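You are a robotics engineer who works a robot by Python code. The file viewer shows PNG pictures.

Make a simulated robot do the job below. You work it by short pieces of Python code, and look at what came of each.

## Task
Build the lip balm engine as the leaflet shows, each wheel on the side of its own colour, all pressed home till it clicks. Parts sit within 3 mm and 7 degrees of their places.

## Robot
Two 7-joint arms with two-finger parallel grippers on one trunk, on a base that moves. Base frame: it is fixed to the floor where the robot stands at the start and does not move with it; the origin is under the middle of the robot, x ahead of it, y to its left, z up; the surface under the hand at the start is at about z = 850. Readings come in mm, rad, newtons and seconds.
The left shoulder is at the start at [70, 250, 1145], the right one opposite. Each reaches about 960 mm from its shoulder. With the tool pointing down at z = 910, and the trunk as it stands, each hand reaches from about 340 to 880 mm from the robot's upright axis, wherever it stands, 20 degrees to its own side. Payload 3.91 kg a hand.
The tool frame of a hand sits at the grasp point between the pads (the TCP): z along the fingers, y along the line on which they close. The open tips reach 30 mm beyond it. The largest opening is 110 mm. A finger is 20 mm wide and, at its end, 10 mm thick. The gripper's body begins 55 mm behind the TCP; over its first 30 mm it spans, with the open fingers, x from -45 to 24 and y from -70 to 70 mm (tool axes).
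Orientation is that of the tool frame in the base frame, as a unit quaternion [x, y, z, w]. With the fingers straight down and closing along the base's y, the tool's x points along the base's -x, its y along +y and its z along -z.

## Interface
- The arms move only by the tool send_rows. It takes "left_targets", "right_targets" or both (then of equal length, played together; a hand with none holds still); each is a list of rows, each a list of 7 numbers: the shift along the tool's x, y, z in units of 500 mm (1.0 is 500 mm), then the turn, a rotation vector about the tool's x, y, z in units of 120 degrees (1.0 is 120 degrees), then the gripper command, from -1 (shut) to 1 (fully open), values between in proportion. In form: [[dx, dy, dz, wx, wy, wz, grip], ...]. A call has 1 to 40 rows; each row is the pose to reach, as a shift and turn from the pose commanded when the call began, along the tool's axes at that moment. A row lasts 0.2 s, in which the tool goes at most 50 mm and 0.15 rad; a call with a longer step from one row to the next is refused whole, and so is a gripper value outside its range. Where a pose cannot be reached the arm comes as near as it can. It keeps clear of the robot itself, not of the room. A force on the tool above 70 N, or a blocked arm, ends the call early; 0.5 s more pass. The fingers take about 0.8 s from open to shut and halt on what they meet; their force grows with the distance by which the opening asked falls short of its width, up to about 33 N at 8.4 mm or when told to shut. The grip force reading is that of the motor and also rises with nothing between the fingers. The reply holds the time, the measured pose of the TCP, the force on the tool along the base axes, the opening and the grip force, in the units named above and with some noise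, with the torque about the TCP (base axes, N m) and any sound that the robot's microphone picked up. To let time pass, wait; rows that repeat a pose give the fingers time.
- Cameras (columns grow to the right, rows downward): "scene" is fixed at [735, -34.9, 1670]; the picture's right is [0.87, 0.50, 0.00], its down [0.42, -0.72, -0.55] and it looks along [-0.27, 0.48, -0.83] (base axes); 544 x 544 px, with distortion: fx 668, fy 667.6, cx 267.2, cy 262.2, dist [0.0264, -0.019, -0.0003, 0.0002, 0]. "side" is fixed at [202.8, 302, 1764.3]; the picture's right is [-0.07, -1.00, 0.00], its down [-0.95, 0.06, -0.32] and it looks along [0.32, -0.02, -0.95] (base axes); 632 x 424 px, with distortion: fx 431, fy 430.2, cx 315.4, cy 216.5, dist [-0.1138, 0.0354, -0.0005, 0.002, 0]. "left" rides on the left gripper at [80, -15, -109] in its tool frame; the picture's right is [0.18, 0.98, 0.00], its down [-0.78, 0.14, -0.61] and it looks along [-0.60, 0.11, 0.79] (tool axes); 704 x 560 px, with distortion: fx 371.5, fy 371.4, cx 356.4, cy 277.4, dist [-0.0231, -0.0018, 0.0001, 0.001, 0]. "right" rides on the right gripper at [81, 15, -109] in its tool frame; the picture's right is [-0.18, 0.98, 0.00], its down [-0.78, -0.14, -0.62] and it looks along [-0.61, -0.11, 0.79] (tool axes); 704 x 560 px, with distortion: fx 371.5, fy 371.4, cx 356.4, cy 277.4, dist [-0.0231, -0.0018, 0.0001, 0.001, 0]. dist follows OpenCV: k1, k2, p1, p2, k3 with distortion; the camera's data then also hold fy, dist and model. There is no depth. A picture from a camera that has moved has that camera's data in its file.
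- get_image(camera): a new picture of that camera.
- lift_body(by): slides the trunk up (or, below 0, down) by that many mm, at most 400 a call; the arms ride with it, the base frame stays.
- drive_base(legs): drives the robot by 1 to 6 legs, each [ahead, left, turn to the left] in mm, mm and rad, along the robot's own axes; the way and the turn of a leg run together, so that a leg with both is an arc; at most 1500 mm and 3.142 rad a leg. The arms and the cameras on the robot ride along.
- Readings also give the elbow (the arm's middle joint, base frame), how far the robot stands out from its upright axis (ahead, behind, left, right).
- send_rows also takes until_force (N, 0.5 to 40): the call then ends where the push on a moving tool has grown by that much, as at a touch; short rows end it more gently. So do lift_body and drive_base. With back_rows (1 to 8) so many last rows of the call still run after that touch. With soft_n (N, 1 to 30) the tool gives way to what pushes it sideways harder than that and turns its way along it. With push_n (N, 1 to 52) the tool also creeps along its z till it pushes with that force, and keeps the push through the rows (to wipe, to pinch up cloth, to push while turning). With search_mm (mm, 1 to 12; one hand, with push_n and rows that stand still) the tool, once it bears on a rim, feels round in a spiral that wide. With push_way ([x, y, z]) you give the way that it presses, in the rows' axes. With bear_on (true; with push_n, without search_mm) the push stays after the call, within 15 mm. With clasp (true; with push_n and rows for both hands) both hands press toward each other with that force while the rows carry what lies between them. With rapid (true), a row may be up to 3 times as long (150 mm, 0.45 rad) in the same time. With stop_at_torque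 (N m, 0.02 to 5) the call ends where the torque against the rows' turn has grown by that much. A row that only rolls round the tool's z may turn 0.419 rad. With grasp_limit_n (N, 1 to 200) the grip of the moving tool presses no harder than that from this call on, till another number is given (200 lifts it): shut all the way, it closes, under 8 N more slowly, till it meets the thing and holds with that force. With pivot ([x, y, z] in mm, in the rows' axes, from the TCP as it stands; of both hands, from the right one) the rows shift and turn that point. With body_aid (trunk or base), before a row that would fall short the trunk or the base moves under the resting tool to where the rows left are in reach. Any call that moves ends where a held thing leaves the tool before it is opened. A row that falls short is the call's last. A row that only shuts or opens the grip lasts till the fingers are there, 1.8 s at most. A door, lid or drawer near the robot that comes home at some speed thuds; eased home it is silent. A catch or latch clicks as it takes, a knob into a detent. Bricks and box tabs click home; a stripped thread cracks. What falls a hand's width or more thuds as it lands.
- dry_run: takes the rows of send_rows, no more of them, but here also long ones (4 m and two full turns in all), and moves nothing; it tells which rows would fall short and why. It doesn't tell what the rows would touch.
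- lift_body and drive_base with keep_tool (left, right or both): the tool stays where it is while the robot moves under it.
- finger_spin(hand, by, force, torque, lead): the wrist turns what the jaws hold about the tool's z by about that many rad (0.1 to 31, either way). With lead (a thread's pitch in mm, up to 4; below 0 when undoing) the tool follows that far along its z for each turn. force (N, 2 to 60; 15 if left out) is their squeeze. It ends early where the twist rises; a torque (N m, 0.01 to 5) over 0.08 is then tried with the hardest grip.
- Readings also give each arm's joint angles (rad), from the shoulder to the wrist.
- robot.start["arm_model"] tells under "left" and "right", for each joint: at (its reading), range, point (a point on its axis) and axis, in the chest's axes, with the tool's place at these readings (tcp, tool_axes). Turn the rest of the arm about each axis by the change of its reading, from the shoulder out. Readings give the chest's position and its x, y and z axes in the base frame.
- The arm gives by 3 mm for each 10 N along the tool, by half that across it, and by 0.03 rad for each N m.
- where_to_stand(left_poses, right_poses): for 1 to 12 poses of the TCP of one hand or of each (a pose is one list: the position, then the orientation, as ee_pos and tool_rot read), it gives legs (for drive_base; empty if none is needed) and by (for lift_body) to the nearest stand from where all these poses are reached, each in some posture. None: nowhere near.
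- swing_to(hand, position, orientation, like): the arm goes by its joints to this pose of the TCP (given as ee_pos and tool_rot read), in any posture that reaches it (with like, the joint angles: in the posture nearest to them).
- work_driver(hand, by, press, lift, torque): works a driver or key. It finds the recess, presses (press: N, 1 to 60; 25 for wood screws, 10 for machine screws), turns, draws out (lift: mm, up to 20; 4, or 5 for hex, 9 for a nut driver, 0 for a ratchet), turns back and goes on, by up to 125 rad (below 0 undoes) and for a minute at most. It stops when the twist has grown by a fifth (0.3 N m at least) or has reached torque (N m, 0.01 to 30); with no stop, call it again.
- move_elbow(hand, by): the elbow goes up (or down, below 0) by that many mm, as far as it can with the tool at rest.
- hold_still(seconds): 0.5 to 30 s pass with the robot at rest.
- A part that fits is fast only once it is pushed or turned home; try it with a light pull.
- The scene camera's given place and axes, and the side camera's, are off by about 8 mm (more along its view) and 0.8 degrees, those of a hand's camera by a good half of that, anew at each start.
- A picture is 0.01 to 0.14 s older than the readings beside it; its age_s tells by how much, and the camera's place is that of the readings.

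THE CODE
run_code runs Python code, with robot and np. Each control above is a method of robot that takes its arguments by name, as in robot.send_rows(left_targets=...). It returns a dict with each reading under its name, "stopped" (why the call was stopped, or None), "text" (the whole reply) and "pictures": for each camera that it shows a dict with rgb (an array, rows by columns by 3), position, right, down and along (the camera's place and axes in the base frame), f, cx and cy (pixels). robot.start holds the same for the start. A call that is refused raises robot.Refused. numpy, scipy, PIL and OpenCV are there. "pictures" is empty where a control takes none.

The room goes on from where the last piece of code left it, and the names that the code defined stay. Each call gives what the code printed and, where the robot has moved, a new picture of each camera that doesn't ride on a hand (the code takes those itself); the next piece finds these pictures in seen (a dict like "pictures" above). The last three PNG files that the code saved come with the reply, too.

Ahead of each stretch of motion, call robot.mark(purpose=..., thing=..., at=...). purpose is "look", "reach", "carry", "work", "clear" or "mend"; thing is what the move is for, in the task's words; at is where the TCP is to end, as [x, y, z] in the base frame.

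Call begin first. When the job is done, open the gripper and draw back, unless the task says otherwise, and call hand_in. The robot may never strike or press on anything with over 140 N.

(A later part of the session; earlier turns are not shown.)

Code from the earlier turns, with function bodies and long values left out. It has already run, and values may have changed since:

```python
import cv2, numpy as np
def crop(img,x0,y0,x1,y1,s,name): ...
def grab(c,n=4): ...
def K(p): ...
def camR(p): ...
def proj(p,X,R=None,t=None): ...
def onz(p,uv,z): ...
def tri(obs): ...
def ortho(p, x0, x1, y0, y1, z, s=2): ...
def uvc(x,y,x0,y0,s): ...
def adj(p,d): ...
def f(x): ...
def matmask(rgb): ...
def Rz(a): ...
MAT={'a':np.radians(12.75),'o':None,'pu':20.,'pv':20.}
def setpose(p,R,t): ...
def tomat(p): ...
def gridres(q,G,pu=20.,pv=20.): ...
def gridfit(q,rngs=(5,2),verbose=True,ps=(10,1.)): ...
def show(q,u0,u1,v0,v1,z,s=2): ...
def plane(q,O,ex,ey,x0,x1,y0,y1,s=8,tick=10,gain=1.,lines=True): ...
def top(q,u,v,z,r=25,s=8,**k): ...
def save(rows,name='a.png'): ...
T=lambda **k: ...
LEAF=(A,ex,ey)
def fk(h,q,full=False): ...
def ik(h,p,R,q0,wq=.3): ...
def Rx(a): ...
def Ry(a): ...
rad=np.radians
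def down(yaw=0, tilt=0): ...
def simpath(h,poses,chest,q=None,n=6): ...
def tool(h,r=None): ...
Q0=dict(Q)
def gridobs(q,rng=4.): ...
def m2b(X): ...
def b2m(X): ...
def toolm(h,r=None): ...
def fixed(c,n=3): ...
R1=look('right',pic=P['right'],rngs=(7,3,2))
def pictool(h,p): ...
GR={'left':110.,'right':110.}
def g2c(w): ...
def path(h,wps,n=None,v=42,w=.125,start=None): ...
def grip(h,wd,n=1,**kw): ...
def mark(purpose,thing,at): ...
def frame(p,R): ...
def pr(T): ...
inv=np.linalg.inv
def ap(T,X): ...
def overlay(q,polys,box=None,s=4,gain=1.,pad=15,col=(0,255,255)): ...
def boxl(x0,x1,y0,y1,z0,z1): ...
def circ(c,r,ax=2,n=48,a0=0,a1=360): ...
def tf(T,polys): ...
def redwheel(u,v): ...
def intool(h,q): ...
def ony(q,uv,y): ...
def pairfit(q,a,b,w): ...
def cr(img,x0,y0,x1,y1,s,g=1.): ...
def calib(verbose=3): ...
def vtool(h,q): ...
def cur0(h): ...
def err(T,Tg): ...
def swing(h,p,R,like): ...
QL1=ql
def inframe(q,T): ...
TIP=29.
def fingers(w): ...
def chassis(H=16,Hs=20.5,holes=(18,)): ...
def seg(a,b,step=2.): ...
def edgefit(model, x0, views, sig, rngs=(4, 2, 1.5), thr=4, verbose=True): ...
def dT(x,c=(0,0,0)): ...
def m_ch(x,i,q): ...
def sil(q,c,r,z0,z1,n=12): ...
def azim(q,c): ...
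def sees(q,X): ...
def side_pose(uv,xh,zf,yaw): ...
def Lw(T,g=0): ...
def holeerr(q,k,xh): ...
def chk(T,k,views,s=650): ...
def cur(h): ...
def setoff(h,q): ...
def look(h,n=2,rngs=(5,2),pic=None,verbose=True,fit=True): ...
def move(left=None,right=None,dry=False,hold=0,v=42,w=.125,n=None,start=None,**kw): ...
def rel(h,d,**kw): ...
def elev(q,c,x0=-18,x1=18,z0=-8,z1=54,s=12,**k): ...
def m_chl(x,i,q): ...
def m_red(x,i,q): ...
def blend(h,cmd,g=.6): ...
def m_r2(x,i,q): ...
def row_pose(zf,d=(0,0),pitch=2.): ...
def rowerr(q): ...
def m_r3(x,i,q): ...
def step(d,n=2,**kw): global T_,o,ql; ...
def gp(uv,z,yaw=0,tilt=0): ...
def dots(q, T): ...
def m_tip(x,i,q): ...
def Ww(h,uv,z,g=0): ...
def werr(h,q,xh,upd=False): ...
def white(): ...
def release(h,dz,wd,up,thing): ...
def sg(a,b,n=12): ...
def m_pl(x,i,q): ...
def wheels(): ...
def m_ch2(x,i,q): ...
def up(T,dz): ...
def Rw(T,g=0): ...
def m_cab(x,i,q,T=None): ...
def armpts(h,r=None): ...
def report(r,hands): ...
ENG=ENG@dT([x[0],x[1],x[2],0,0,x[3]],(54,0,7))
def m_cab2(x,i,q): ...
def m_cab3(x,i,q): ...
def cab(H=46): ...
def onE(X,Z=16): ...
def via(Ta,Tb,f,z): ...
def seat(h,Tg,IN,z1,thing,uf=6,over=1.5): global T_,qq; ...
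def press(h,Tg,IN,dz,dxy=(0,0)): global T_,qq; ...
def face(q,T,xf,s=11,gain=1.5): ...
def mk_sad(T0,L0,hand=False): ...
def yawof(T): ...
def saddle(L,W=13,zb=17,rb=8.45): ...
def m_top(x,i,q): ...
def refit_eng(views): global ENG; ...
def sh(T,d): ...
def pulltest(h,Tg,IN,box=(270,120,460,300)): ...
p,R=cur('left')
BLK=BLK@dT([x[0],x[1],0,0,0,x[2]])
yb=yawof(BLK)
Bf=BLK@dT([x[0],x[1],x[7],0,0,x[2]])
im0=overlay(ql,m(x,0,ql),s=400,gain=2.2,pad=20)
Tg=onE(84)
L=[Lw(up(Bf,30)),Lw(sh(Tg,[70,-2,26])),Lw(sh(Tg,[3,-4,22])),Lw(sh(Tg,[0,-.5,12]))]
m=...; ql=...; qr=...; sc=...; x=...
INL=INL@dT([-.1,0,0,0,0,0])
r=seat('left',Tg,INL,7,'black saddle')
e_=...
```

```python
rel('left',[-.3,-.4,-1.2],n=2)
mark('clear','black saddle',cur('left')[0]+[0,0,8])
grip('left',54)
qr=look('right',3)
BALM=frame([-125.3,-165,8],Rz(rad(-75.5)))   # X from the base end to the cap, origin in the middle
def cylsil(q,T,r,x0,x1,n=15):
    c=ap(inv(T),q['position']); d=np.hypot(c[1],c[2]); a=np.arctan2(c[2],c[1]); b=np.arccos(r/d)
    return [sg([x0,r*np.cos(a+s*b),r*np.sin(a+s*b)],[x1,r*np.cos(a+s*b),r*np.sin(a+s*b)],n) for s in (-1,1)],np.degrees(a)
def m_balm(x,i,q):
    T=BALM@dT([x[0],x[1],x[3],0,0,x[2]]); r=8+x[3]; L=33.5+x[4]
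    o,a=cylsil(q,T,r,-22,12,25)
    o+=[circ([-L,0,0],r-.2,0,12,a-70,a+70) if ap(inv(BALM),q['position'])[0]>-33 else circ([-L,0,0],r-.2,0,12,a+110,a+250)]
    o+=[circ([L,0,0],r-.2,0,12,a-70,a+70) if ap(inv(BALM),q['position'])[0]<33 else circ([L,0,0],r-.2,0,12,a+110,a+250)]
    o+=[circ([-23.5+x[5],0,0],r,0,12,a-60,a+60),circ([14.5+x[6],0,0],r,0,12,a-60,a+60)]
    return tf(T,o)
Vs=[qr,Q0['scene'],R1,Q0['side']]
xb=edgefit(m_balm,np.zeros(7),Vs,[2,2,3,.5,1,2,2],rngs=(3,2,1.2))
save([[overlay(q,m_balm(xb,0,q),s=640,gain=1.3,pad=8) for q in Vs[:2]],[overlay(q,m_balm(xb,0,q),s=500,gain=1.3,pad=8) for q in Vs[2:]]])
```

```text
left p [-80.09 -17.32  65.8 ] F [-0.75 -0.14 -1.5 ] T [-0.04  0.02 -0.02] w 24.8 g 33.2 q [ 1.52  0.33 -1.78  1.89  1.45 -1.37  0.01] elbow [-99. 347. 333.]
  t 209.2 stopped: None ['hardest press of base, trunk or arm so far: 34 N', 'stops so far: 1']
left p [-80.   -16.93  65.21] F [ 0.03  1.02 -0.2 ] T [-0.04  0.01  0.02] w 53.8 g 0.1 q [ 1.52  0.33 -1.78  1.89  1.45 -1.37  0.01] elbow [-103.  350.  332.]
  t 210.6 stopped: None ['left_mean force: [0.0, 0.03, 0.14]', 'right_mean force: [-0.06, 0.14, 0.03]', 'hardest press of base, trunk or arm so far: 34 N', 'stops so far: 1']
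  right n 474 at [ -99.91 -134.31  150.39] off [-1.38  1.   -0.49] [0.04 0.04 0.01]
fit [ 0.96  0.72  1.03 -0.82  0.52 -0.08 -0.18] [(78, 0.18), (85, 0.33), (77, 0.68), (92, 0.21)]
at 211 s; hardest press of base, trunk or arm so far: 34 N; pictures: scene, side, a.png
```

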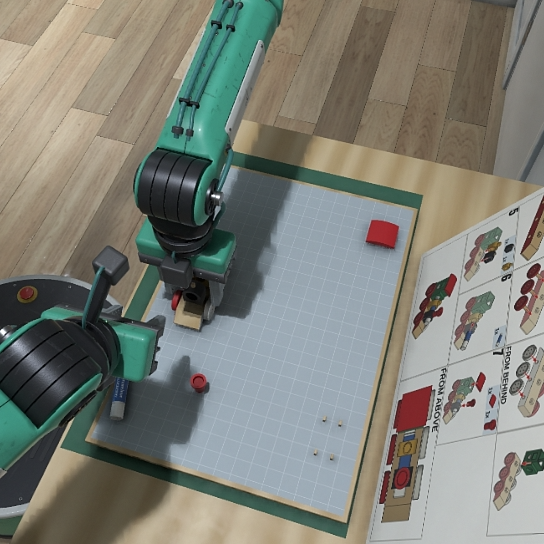

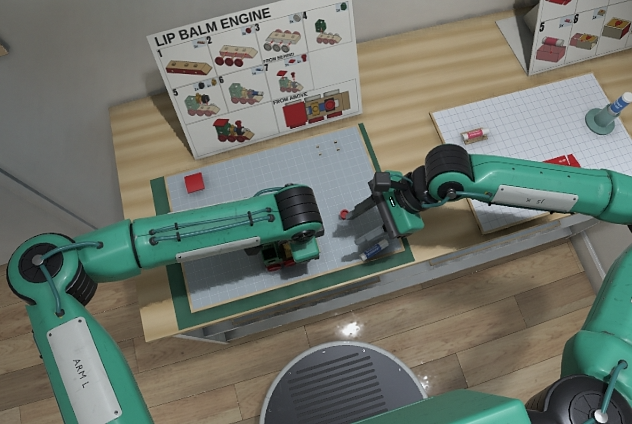

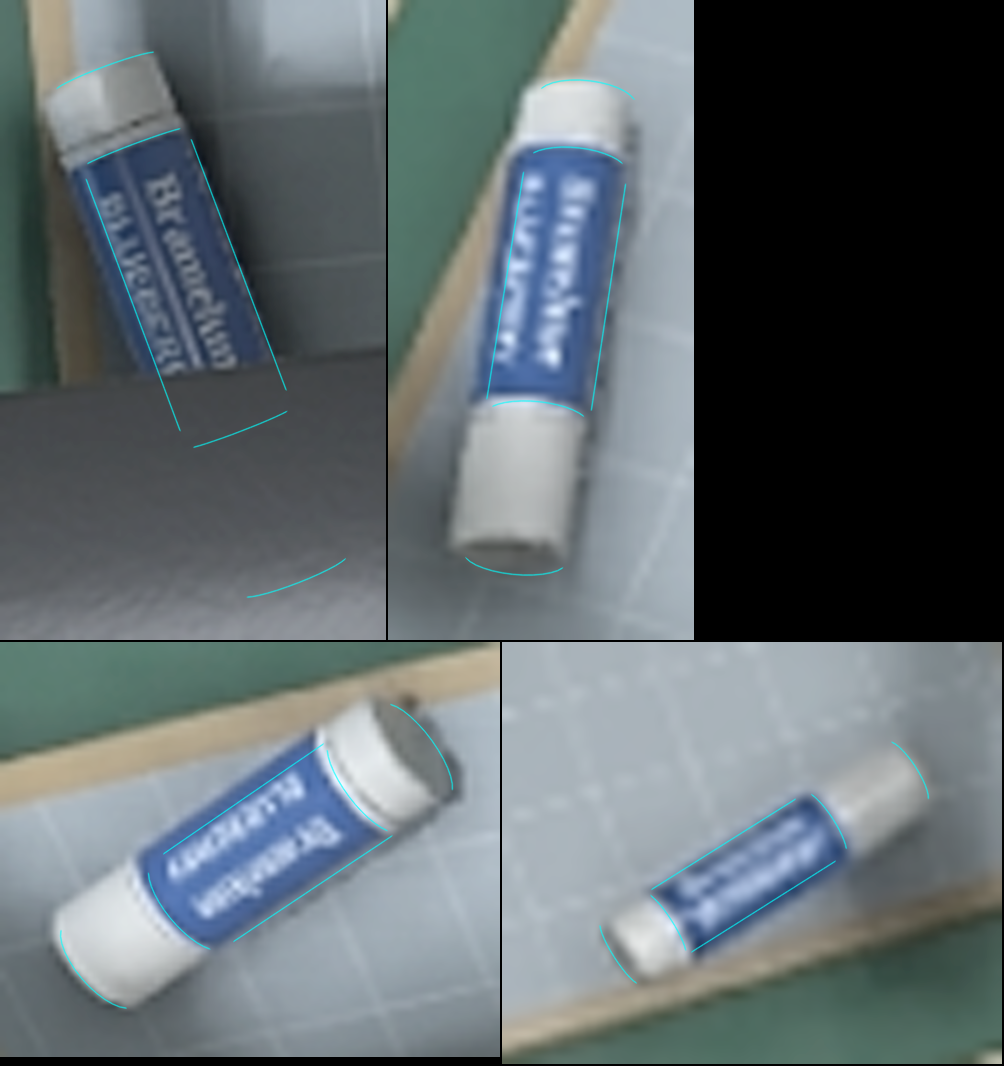

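```python
BALM=BALM@dT([.9,0,0,0,0,.7])
RG=down(0,15); GB=frame(np.array([33.5-6.5,0,-1.5])-RG@[9,0,TIP],RG)
RL=down(0,-28); GL=frame(np.array([18,0,32])-RL@[-1,0,TIP],RL)
ENG=sh(ENG,[.4,.7,0])
p,R=cur('left')
L=[(p+[0,6,6],R,54),(*pr(ENG@GL),52)]; Rr=[(*pr(up(BALM@GB,50)),32),(*pr(up(BALM@GB,24)),32)]
r=move(left=L,right=Rr,dry=True,v=20,w=.08)
if 'every row' in r['text']:
    mark('reach','lip balm, and the cab to steady the engine',(BALM@GB)[:3,3])
    move(left=L,right=Rr,v=20,w=.08)
    ql=look('left'); qr=look('right',3); sc=fixed('scene')
    Vs=[qr,Q0['scene'],R1]
    xb=edgefit(m_balm,np.zeros(7),Vs,[2,2,3,.1,1,2,2],rngs=(1.2,1.2))
    print(err(ql['T'],ENG@GL))
    def engine(E,parts=3): return tf(E,chassis())+tf(E@frame([17.5,0,16],np.eye(3)),cab())+tf(E@frame([56,0,16],np.eye(3)),saddle(7))+tf(E@frame([84,0,16],np.eye(3)),saddle(9))
    save([[overlay(qr,m_balm(xb,0,qr),s=700,gain=1.5,pad=30),overlay(ql,engine(ENG),s=700,gain=1.5,pad=30),overlay(sc,engine(ENG),s=600,gain=1.5,pad=10)]])
```

```text
10 every row is in reach
left p [-79.65  63.3   68.99] F [0.79 0.33 1.  ] T [-0.02 -0.01  0.05] w 53.8 g 0.0 q [ 1.36  0.77 -1.67  2.07  1.45 -0.95 -0.29] elbow [-193.  504.  296.]
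right p [-114.56 -208.87   56.24] F [-0.26 -0.25 -0.4 ] T [-0.01  0.01 -0.01] w 32.4 g 0.1 q [ 1.27  1.   -1.57  2.16 -1.68  1.25 -0.71] elbow [-266. -589.  292.]
  t 213.0 stopped: None ['hardest press of base, trunk or arm so far: 34 N', 'stops so far: 1']
  left n 298 at [-79.95  64.09  66.23] off [-2.12 -0.76  0.77] [ 0.04 -0.02 -0.04]
  right n 162 at [-113.84 -208.32   55.91] off [ 0.89  0.03 -0.84] [0.08 0.04 0.05]
fit [ 0.08 -0.47  0.55 -0.1  -0.29 -0.05 -0.12] [(93, 0.12), (66, 0.14), (93, 0.12)]
[-1.12 -0.74  0.67  0.03 -0.26 -0.16]
at 213 s; hardest press of base, trunk or arm so far: 34 N; pictures: scene, side, a.png
```

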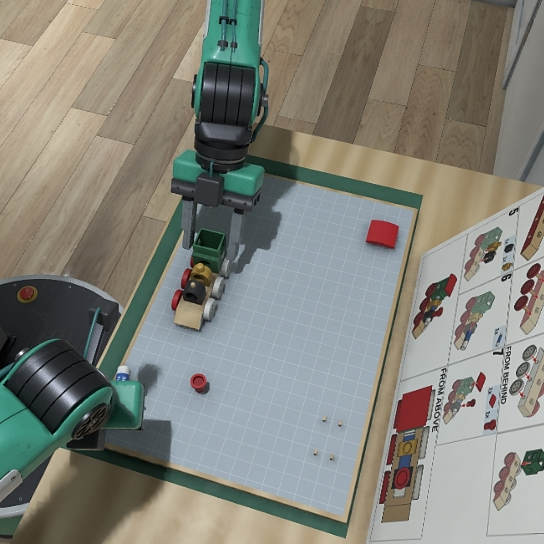

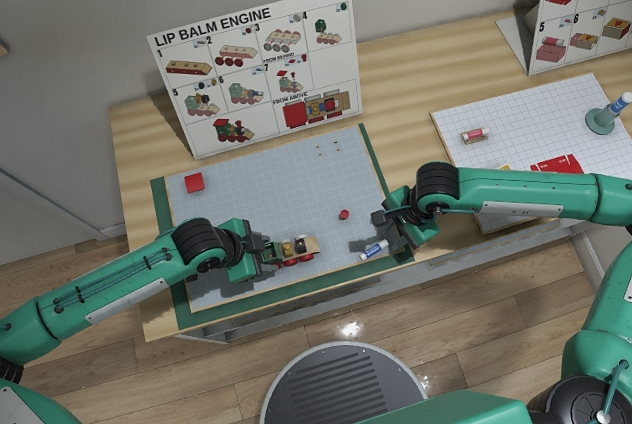

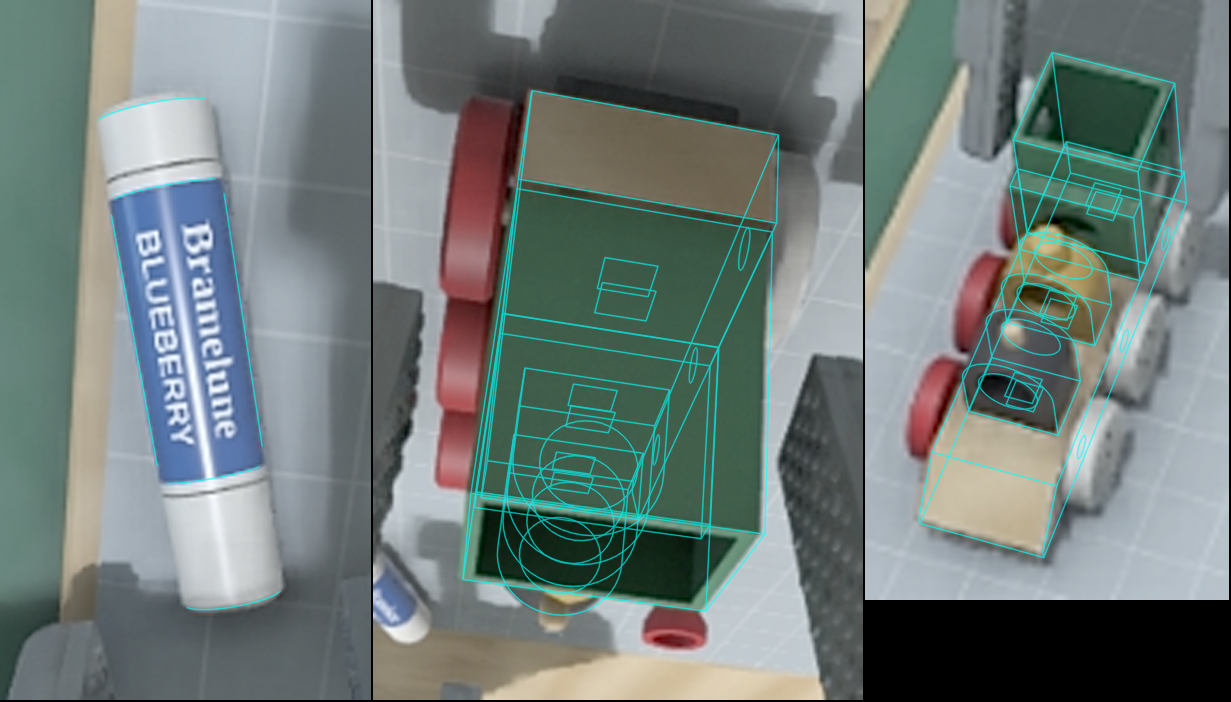

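```python
BALM=BALM@dT([xb[0],xb[1],-.1,0,0,xb[2]])
GB=frame(np.array([33.3-6.5,0,-1.0])-RG@[9,0,TIP],RG)
p,R=cur('left')
move(left=[(p+[.8,.3,-.3],R,44)],right=[(*pr(BALM@GB),26)],v=7)
ql=look('left'); qr=look('right'); e_=err(qr['T'],BALM@GB); print(err(ql['T'],ENG@GL),e_,BALM[:3,:3].T@e_[:3])
```

```text
left p [-78.06  63.96  67.09] F [ 0.11 -0.43 -0.5 ] T [-0.03  0.01  0.01] w 44.7 g 0.1 q [ 1.36  0.77 -1.67  2.06  1.45 -0.96 -0.3 ] elbow [-191.  502.  295.]
right p [-112.73 -208.47   33.47] F [-0.81  0.49  0.4 ] T [0.02 0.03 0.01] w 26.3 g 0.0 q [ 1.23  0.99 -1.58  2.13 -1.72  1.22 -0.72] elbow [-264. -584.  284.]
  t 214.5 stopped: None ['hardest press of base, trunk or arm so far: 34 N', 'stops so far: 1']
  left n 301 at [-78.51  64.24  65.02] off [-0.59 -1.55  0.24] [-0.03 -0.03 -0.01]
  right n 125 at [-113.25 -207.53   32.04] off [ 0.38  0.08 -0.34] [0.07 0.09 0.12]
[ 0.33 -0.6  -0.54  0.07 -0.04 -0.2 ] [ 0.59 -0.08 -0.54 -0.11  0.22 -0.24] [ 0.23  0.55 -0.54]
at 215 s; hardest press of base, trunk or arm so far: 34 N; pictures: scene, side
```

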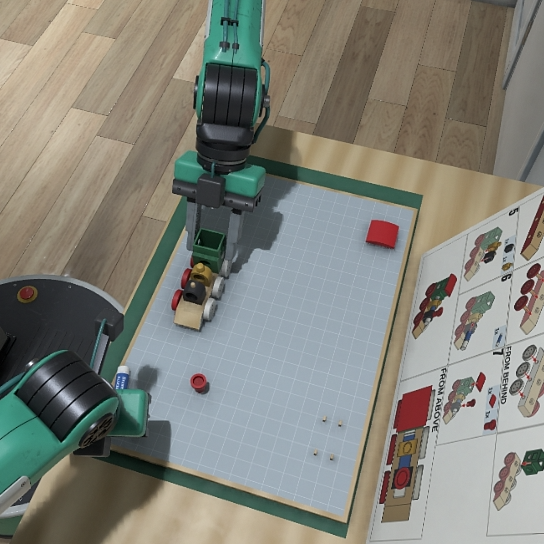

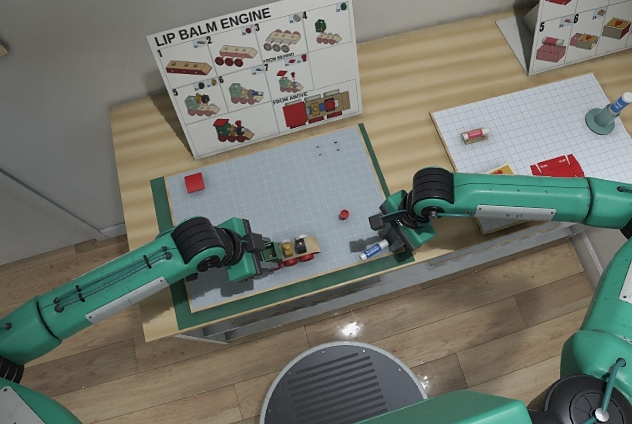

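```python
r=robot.send_rows(left_targets=[[0,0,0,0,0,0,-1]],right_targets=[[0,0,0,0,0,0,-1]],grasp_limit_n=25); GR.update(left=0,right=0); report(r,['left','right'])
ql=look('left'); qr=look('right',3); sc=fixed('scene')
def mk_balm(T0,ends=(True,False)):
    def m(x,i,q):
        T=T0@dT([x[0],x[1],x[2],0,x[3],x[4]],(30,0,0)); r=7.9; L=33.3
        o,a=cylsil(q,T,r,-22,12,25); c=ap(inv(T0),q['position'])
        o+=[circ([-L,0,0],r-.3,0,12,a-70,a+70) if c[0]>-33 else circ([-L,0,0],r-.3,0,12,a+110,a+250)]
        o+=[circ([-23.55,0,0],r,0,12,a-60,a+60),circ([14.4,0,0],r,0,12,a-60,a+60)]
        return tf(T,o)
    return m
def fit_balm(T0,views,sig=(1,1,.3,.5,2),rngs=(2,1.2)):
    m=mk_balm(T0); x=edgefit(m,np.zeros(5),views,sig,rngs=rngs)
    return T0@dT([x[0],x[1],x[2],0,x[3],x[4]],(30,0,0)),[overlay(q,m(x,0,q),s=650,gain=1.4,pad=25) for q in views]
Tb,ims=fit_balm(BALM@dT([0,.5,0,0,0,0]),[qr],(1,1,.1,.1,2)); INR=inv(qr['T'])@Tb; print(err(inv(INR),GB))
save([ims+[overlay(ql,engine(ENG),s=650,gain=1.5,pad=30)]])
```

```text
left p [-77.77  63.9   68.29] F [ 0.06 -0.63  0.  ] T [-0.03  0.01  0.03] w 35.9 g 23.2 q [ 1.35  0.78 -1.67  2.07  1.45 -0.95 -0.3 ] elbow [-196.  506.  292.]
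right p [-113.11 -208.8    33.57] F [-0.12 -0.07  1.3 ] T [-0.    0.    0.02] w 14.8 g 23.2 q [ 1.23  0.99 -1.58  2.13 -1.72  1.22 -0.72] elbow [-264. -581.  279.]
  t 215.6 stopped: None ['left_mean force: [-0.4, 0.06, 0.09]', 'right_mean force: [0.4, 0.05, -0.13]', 'hardest press of base, trunk or arm so far: 34 N', 'stops so far: 1']
  left n 309 at [-78.22  64.91  65.4 ] off [-1.22 -1.61 -0.12] [-0.03  0.07 -0.03]
  right n 126 at [-113.69 -207.85   32.13] off [1.33 1.35 0.84] [-0.    0.08  0.05]
fit [0.5  0.35 0.01 0.01 0.09] [(64, 0.28)]
[-0.09 -0.84 -0.46 -0.04  0.04 -0.34]
at 216 s; hardest press of base, trunk or arm so far: 34 N; pictures: scene, side, a.png
```

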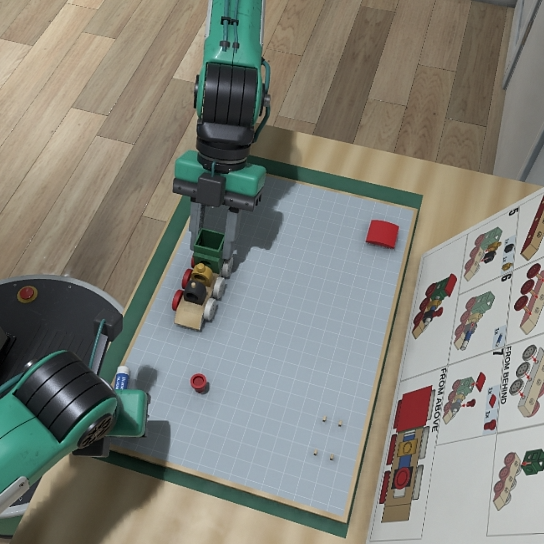

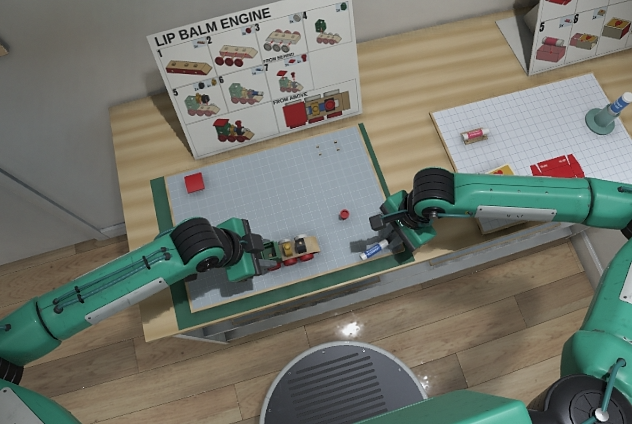

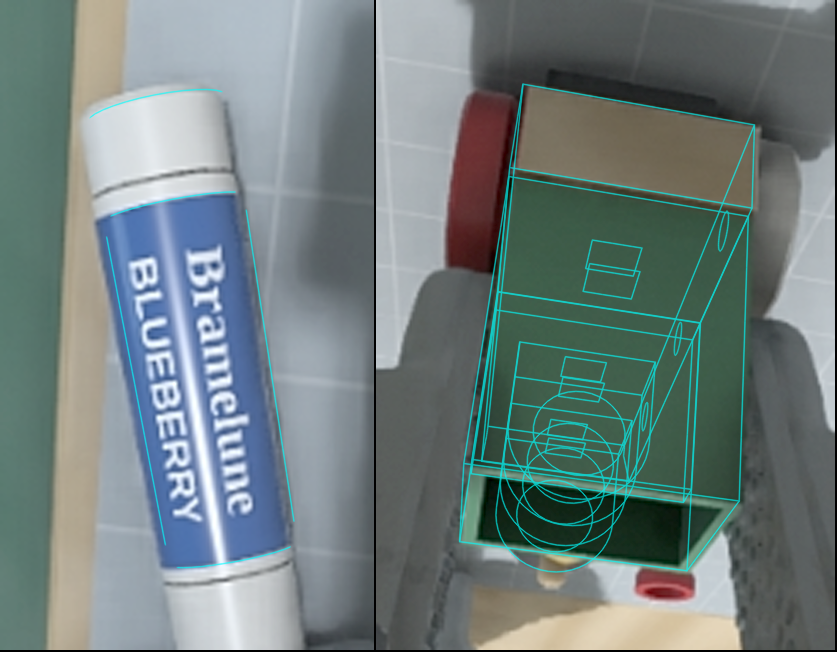

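```python
Tb,ims=fit_balm(BALM@dT([.3,-.1,0,0,0,0]),[qr],(1,1,.1,.1,2),rngs=(3,1.5)); INR=inv(qr['T'])@Tb; print(err(inv(INR),GB))
ENG=sh(ENG,[.5,0,0])
def bal(Xr,dy=0,dz=0): return ENG@frame([Xr+33.3,dy,33+dz],np.eye(3))
Rr=[Rw(up(Tb,25)),Rw(bal(125,0,3)),Rw(bal(101))]
r=move(right=Rr,dry=True,v=20)
if 'every row' in r['text']:
    mark('carry','lip balm to the saddles',Rw(bal(101))[0])
    move(right=Rr,v=20)
    qr=look('right',3); ql=look('left'); sc=fixed('scene',4); sd=fixed('side',4)
    def m_eng(x,i,q):
        T=ENG@dT([x[0],x[1],x[2],0,0,x[3]],(54,0,7)); o=[]
        if i==0: o=[sg([42,s*18,16],[92,s*18,16],30) for s in (-1,1)]+[sg([93,-12,16],[93,12,16])]+[circ([93,0,33],8.45,0,20,0,180)]+[circ([75,0,33],13,0,20,20,160)]
        if i==1: o=[sg([0,-16,0],[0,16,0],20),sg([0,18,1],[0,18,15]),sg([0,-18,1],[0,-18,15]),sg([33,-16,62],[33,16,62],20),sg([2,-16,16],[2,16,16],20)]
        return tf(T,o)
    x=edgefit(m_eng,np.zeros(4),[qr,ql],[1,1,.3,1],rngs=(2,1.2)); ime=[overlay(q,m_eng(x,i,q),s=500,gain=1.8) for i,q in enumerate([qr,ql])]
    ENG=ENG@dT([x[0],x[1],x[2],0,0,x[3]],(54,0,7))
    Tb,ims=fit_balm(qr['T']@INR,[qr,sd,sc],(.5,.5,.3,2,1)); print(err(Tb,bal(101)))
    save([ims,ime])
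```

```text
fit [ 0.19 -0.09  0.24  0.02  0.02] [(78, 0.14)]
[-0.09  0.22 -0.68 -0.04  0.02 -0.26]
9 every row is in reach
right p [ -78.61 -110.06   66.72] F [ 0.14  0.17 -0.6 ] T [-0.    0.    0.01] w 14.8 g 23.6 q [ 1.31  0.73 -1.57  2.06 -1.77  1.25 -0.26] elbow [-188. -513.  279.]
  t 218.3 stopped: None ['hardest press of base, trunk or arm so far: 34 N', 'stops so far: 1']
  right n 240 at [ -77.41 -108.87   64.9 ] off [0.15 1.02 0.67] [ 0.01 -0.03  0.13]
  left n 304 at [-78.31  65.6   65.41] off [-0.69 -0.75 -0.08] [ 0.06  0.08 -0.05]
fit [-0.57  0.01  0.06 -0.33] [(42, 0.17), (82, 0.21)]
fit [ 0.03 -0.15  0.04 -0.07 -0.3 ] [(89, 0.2), (74, 0.25), (53, 0.28)]
[ 0.29 -0.57 -0.51  0.02 -0.32  0.52]
at 218 s; hardest press of base, trunk or arm so far: 34 N; pictures: scene, side, a.png
```

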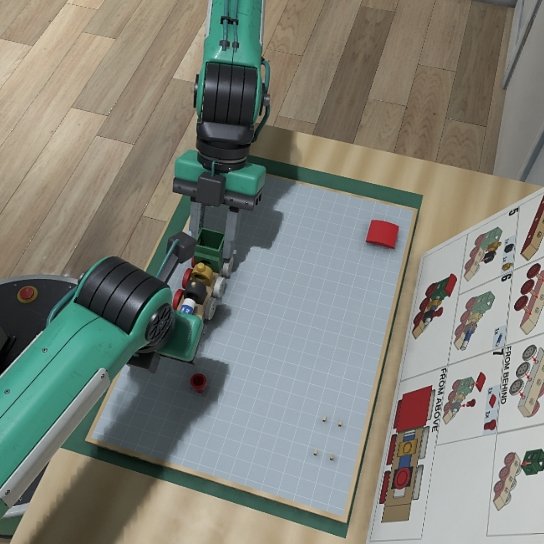

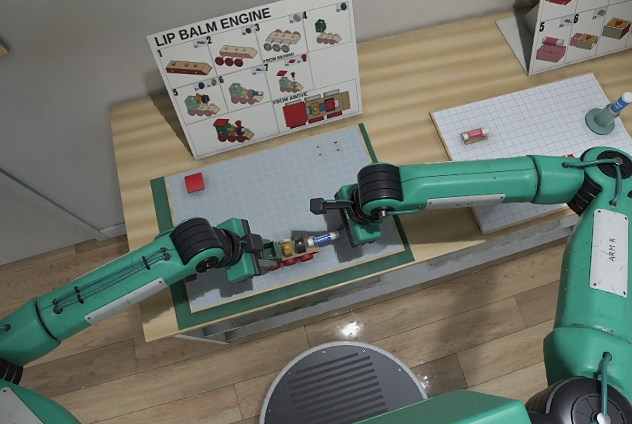

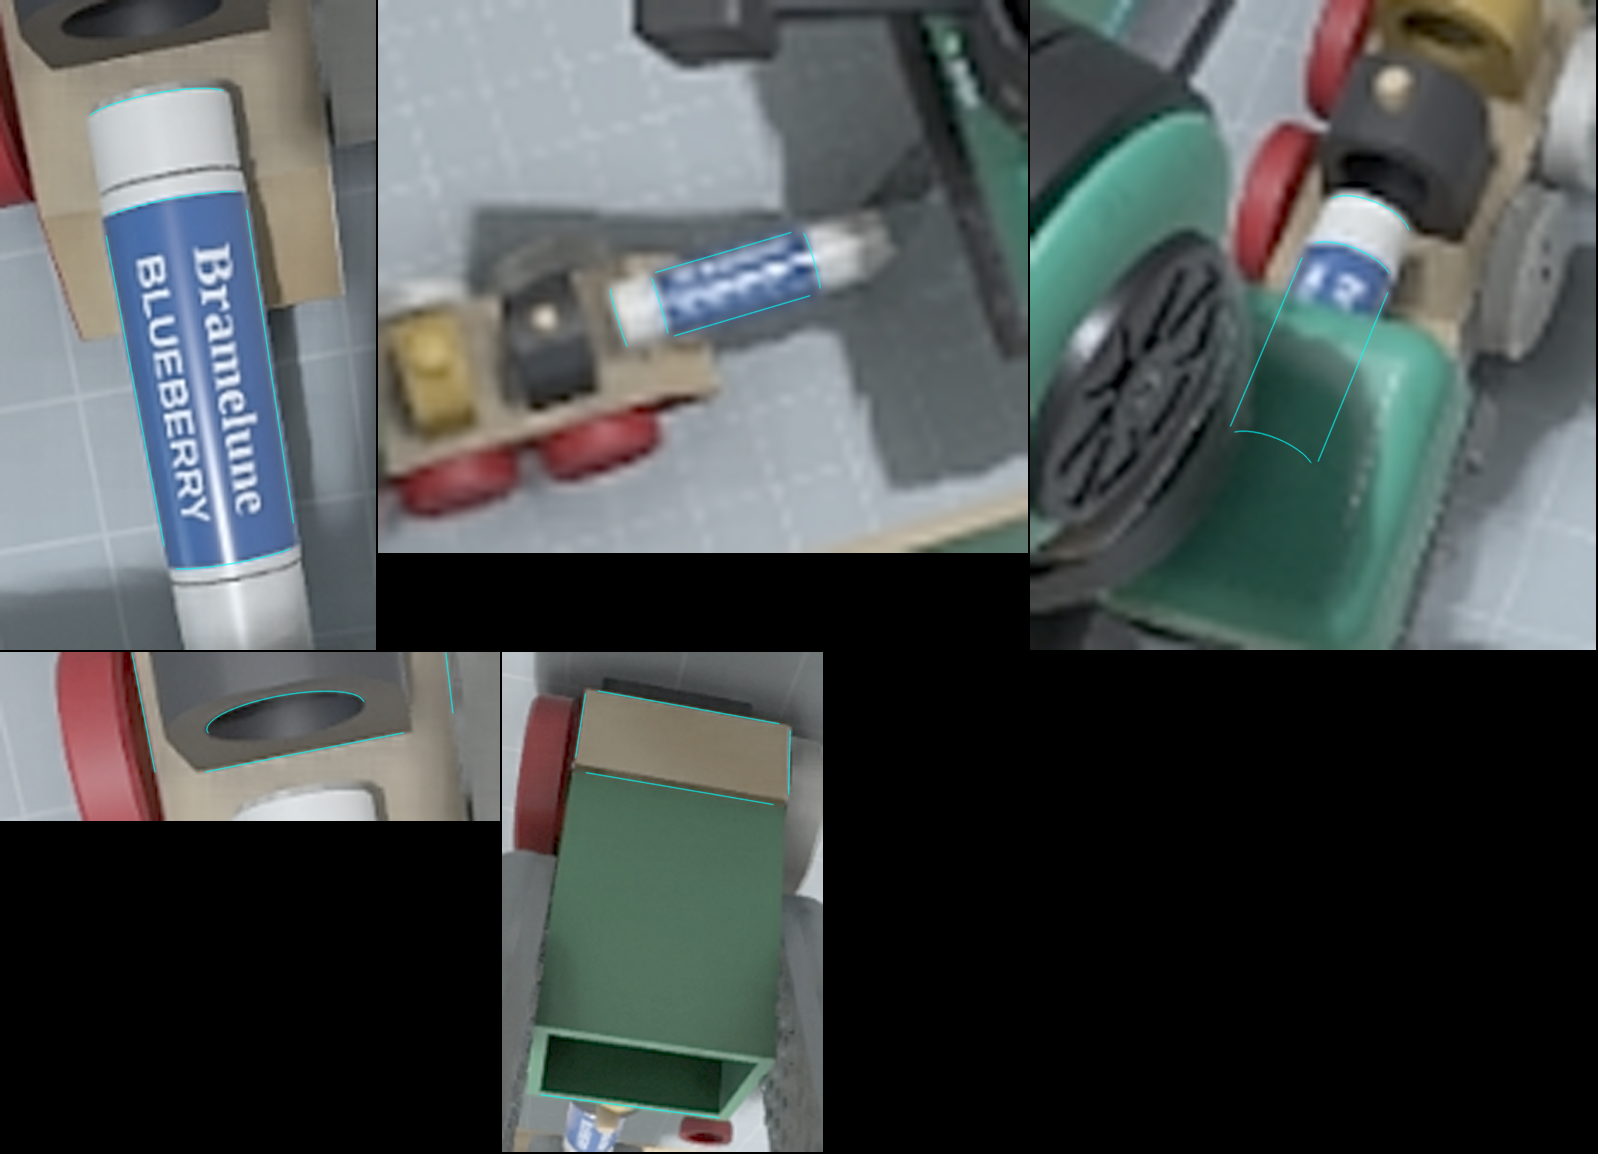

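```python
INR=inv(qr['T'])@Tb; INE=inv(ql['T'])@ENG
def berr(fit=False):
    global qr,ql,ENG,Tb,INR
    qr=look('right',verbose=False); ql=look('left',verbose=False); ENG=ql['T']@INE; Tb=qr['T']@INR
    B=inv(ENG)@Tb; a=ap(B,[-33.3,0,0])-[0,0,33]; b=ap(B,[33.3,0,0])-[0,0,33]; print('  balm rear',a,'cap',b,'n',len(qr.get('G',[]))); return a,b
mark('work','lip balm, slid through the saddles into the cab',Rw(bal(34))[0])
move(right=[Rw(bal(95.5))],n=2); a,b=berr()
p,R=cur('right'); d=-.6*ENG[:3,:3]@[0,a[1],a[2]]; ax=-ENG[:3,0]
r=move(right=[(p+d+ax*1,R),(p+d+ax*(a[0]-85),R)],v=2,until_force=4); a,b=berr()
save([[cr(qr['rgb'],200,0,460,300,3,1.4)]])
```

```text
right p [ -79.04 -103.92   66.71] F [-0.69  0.57  0.1 ] T [0.   0.02 0.01] w 14.8 g 23.0 q [ 1.31  0.72 -1.56  2.06 -1.76  1.26 -0.24] elbow [-182. -507.  276.]
  t 219.1 stopped: None ['hardest press of base, trunk or arm so far: 34 N', 'stops so far: 1']
  balm rear [95.52  0.24 -0.67] cap [162.12   0.29  -0.46] n 254
right p [-78.33 -93.22  68.71] F [-0.4  0.5 -0.6] T [0.   0.02 0.02] w 14.8 g 23.2 q [ 1.31  0.69 -1.56  2.05 -1.77  1.27 -0.21] elbow [-177. -500.  272.]
  t 221.0 stopped: None ['hardest press of base, trunk or arm so far: 34 N', 'stops so far: 1']
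  balm rear [85.13  0.52  0.5 ] cap [151.73  -0.07   0.69] n 226
at 221 s; hardest press of base, trunk or arm so far: 34 N; pictures: scene, side, a.png
```

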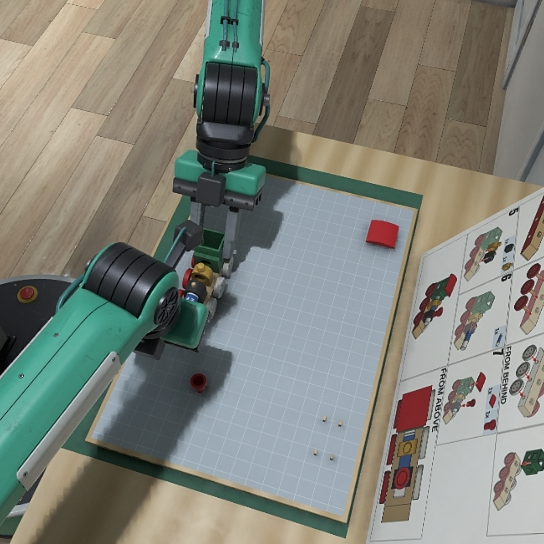

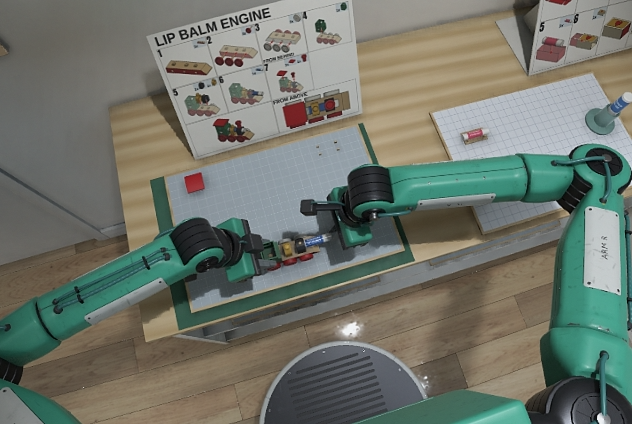

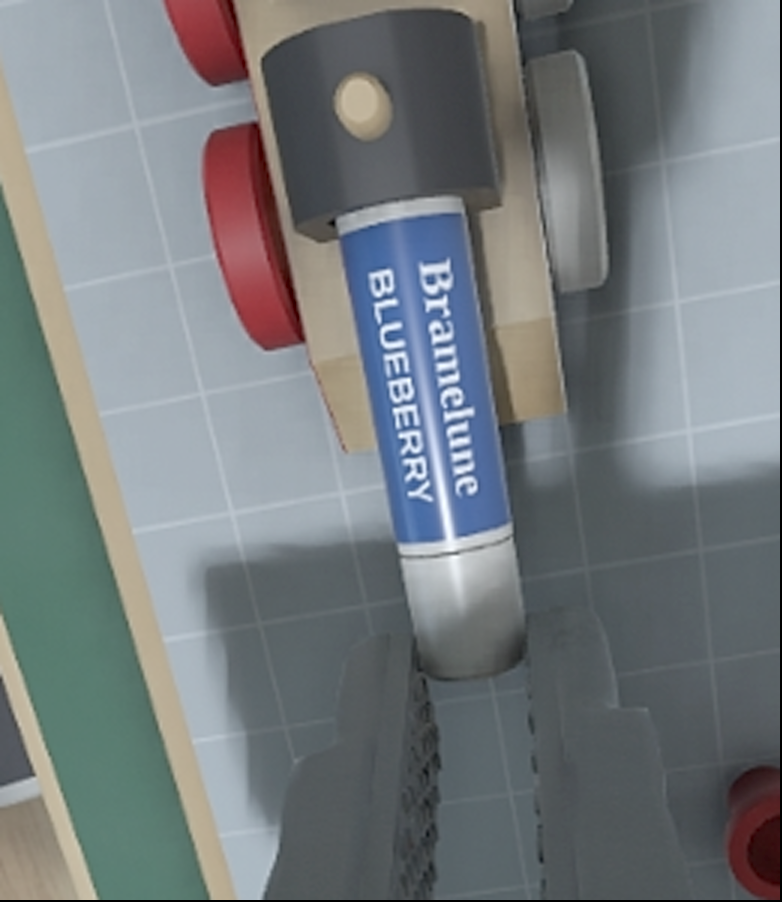

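```python
r=move(right=[Rw(bal(28))],dry=True,v=10)
def adv(X,v=4,uf=4,g=.5,**kw):
    global a,b
    p,R=cur('right'); m_=(2*a+b)/3; d=-g*ENG[:3,:3]@[0,m_[1],m_[2]]; ax=-ENG[:3,0]
    r=move(right=[(p+d+ax*1.5,R),(p+d+ax*(a[0]-X),R)],v=v,until_force=uf,**kw); a,b=berr(); return r
if 'every row' in r['text']:
    r=adv(66)
    if not r['stopped']: r=adv(42,3)
save([[cr(qr['rgb'],200,0,460,300,3,1.4)]])
```

```text
8 every row is in reach
right p [-78.29 -73.36  67.51] F [-0.31 -0.03 -0.4 ] T [-0.01  0.04 -0.  ] w 14.8 g 23.4 q [ 1.3   0.64 -1.56  2.04 -1.78  1.28 -0.17] elbow [-168. -485.  273.]
  t 222.7 stopped: None ['hardest press of base, trunk or arm so far: 34 N', 'stops so far: 1']
  balm rear [65.86  0.12 -0.19] cap [132.46  -0.42  -0.01] n 218
right p [-78.06 -49.13  67.61] F [-0.91 -0.41 -0.9 ] T [-0.03  0.03  0.06] w 14.8 g 23.2 q [ 1.3   0.58 -1.56  2.   -1.79  1.28 -0.14] elbow [-155. -463.  269.]
  t 225.1 stopped: None ['hardest press of base, trunk or arm so far: 34 N', 'stops so far: 1']
  balm rear [41.4   0.8  -0.05] cap [108.     0.34   0.1 ] n 217
at 225 s; hardest press of base, trunk or arm so far: 34 N; pictures: scene, side, a.png
```

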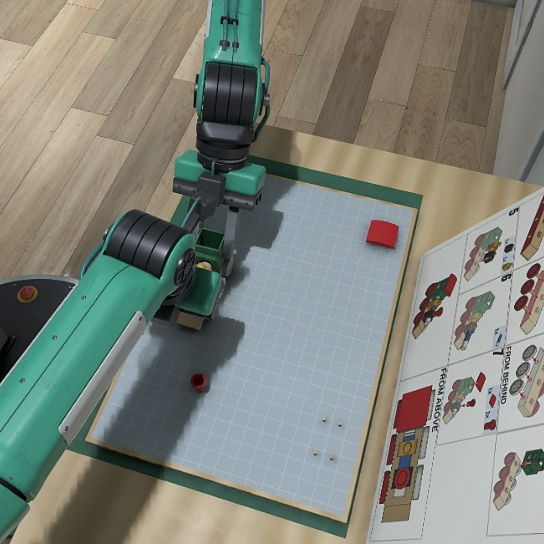

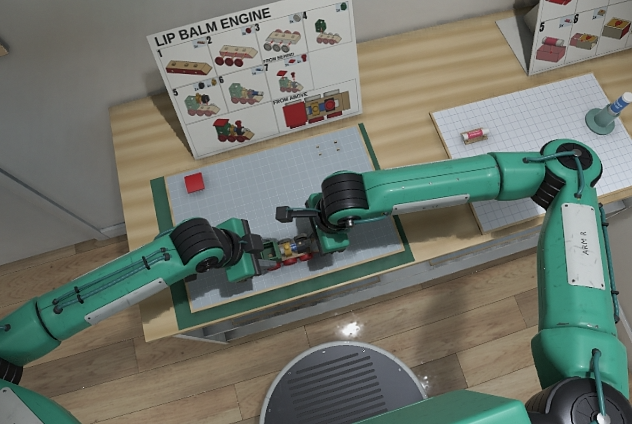

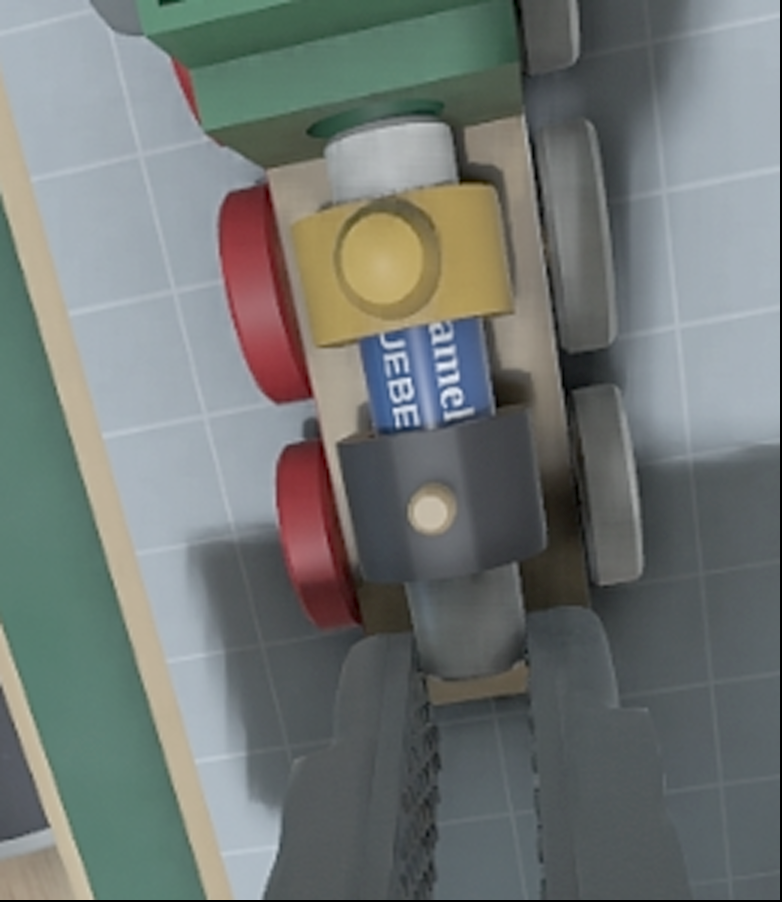

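```python
r=adv(32,1.5,8,g=.7)
save([[cr(qr['rgb'],200,0,460,300,3,1.4)]])
```

```text
right p [-79.05 -42.25  67.9 ] F [ 0.5  -1.86 -0.4 ] T [-0.04 -0.02 -0.02] w 14.8 g 23.2 q [ 1.3   0.56 -1.56  2.   -1.8   1.29 -0.12] elbow [-148. -456.  266.]
  t 227.1 stopped: None ['hardest press of base, trunk or arm so far: 34 N', 'stops so far: 1']
  balm rear [33.9   0.4  -0.03] cap [100.5   -0.16   0.27] n 219
at 227 s; hardest press of base, trunk or arm so far: 34 N; pictures: scene, side, a.png
```

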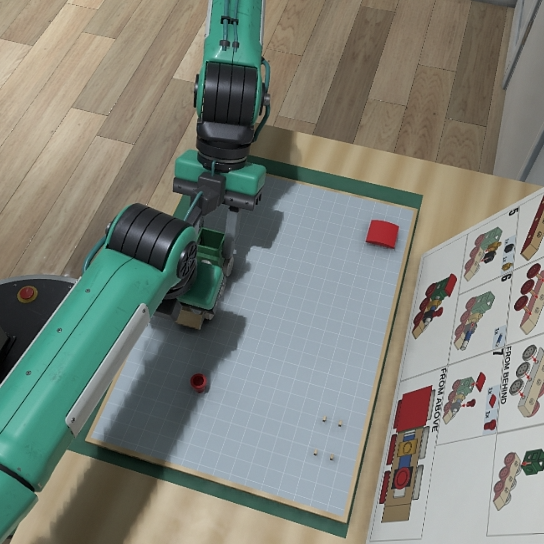

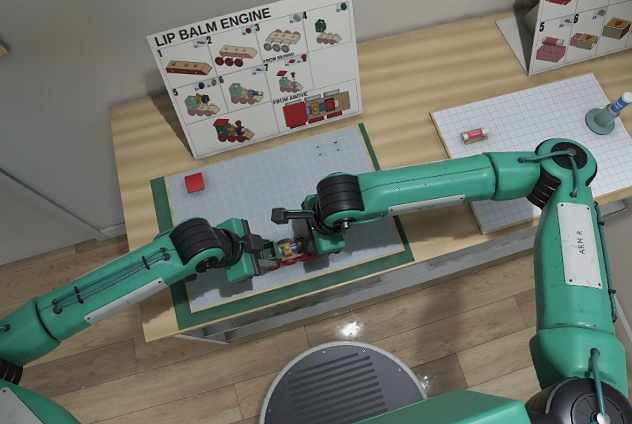

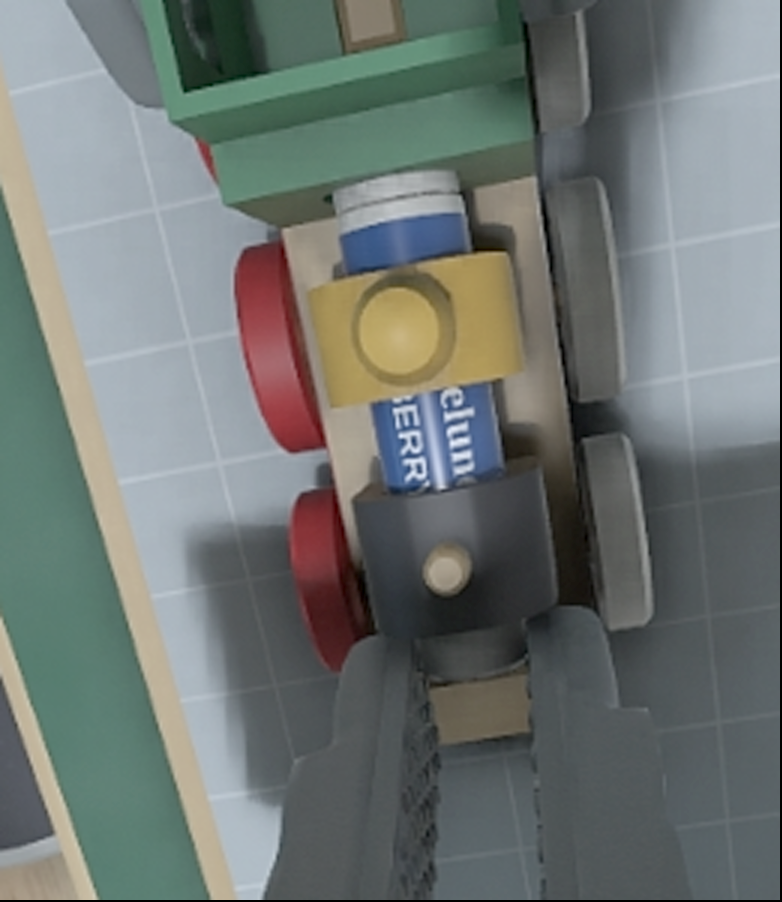

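```python
r=rel('right',-ENG[:3,0]*5,v=1.5,hold=2); a,b=berr(); print(np.array(r['left_ft_force'])@MAT['R'],ENG[:3,3])
save([[cr(qr['rgb'],200,0,460,300,3,1.4)]])
```

```text
right p [-78.63 -39.99  68.5 ] F [  0.32 -11.56   0.2 ] T [-0.26 -0.04  0.05] w 14.8 g 22.9 q [ 1.31  0.55 -1.56  1.99 -1.8   1.3  -0.12] elbow [-146. -452.  267.]
  t 228.9 stopped: None ['left_mean force: [-2.2, 9.35, 2.08]', 'right_mean force: [2.28, -10.65, 0.22]', 'hardest press of base, trunk or arm so far: 34 N', 'stops so far: 1']
  balm rear [33.84  0.51 -0.89] cap [100.43  -0.06   0.17] n 221
[-0.1   9.87  0.9 ] [-77.89  71.46   8.58]
at 229 s; hardest press of base, trunk or arm so far: 34 N; pictures: scene, side, a.png
```

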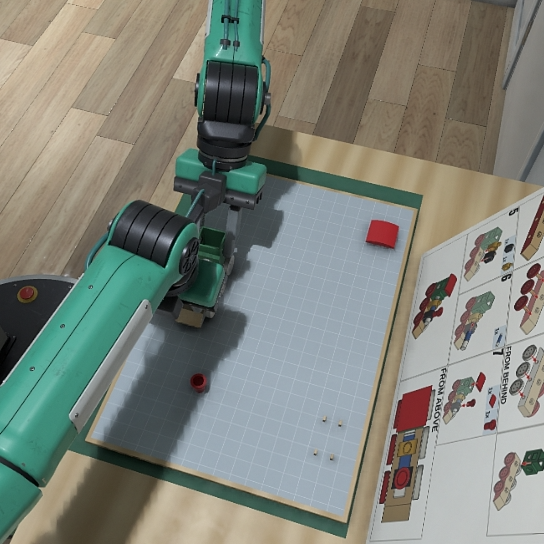

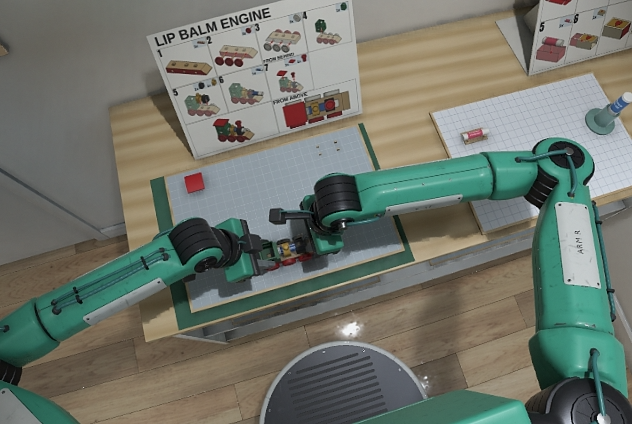

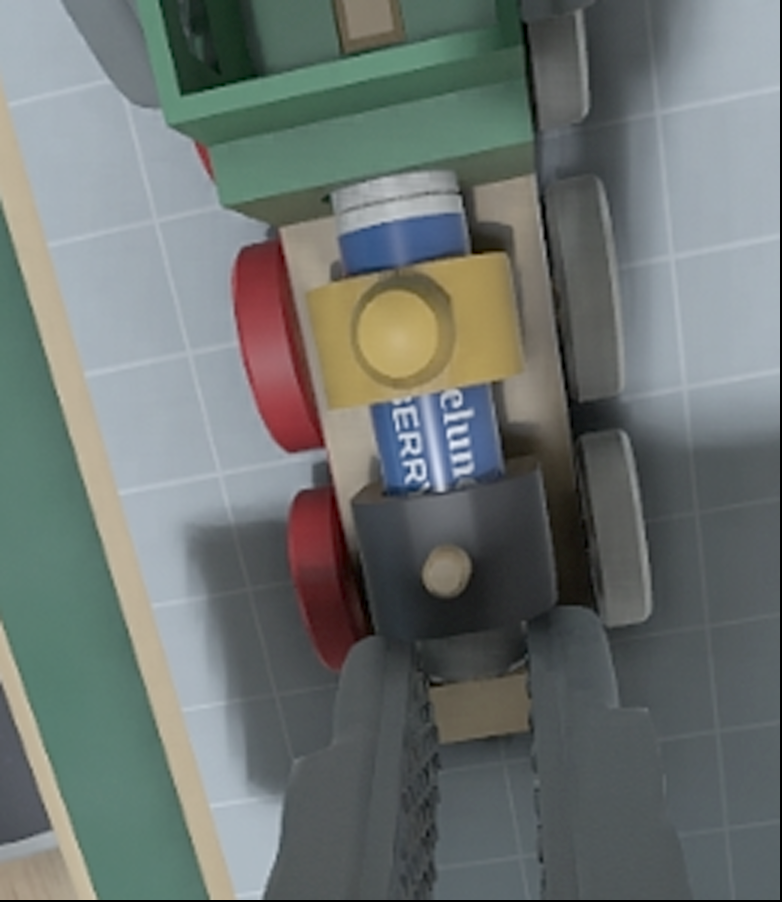

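```python
qr=look('right',6,verbose=False)
A,ex,ey=LEAF
def leaf_top(q):
    k=4.653/3.6; O=A+ex*(932.5/3.6-18*k)+ey*(260-767/3.6)
    return plane(q,O,ex*k,ey*k,25,125,-20,20,14,tick=2,gain=1.3,lines=False)
save([[plane(inframe(qr,ENG),[0,0,32],[1,0,0],[0,1,0],25,125,-20,20,14,tick=2,gain=1.9,lines=False)],[plane(inframe(qr,ENG),[0,0,41],[1,0,0],[0,1,0],25,125,-6,6,14,tick=2,gain=1.5,lines=False)],[leaf_top(Q0['scene'])]])
```

```text
at 229 s; hardest press of base, trunk or arm so far: 34 N; pictures: a.png
```

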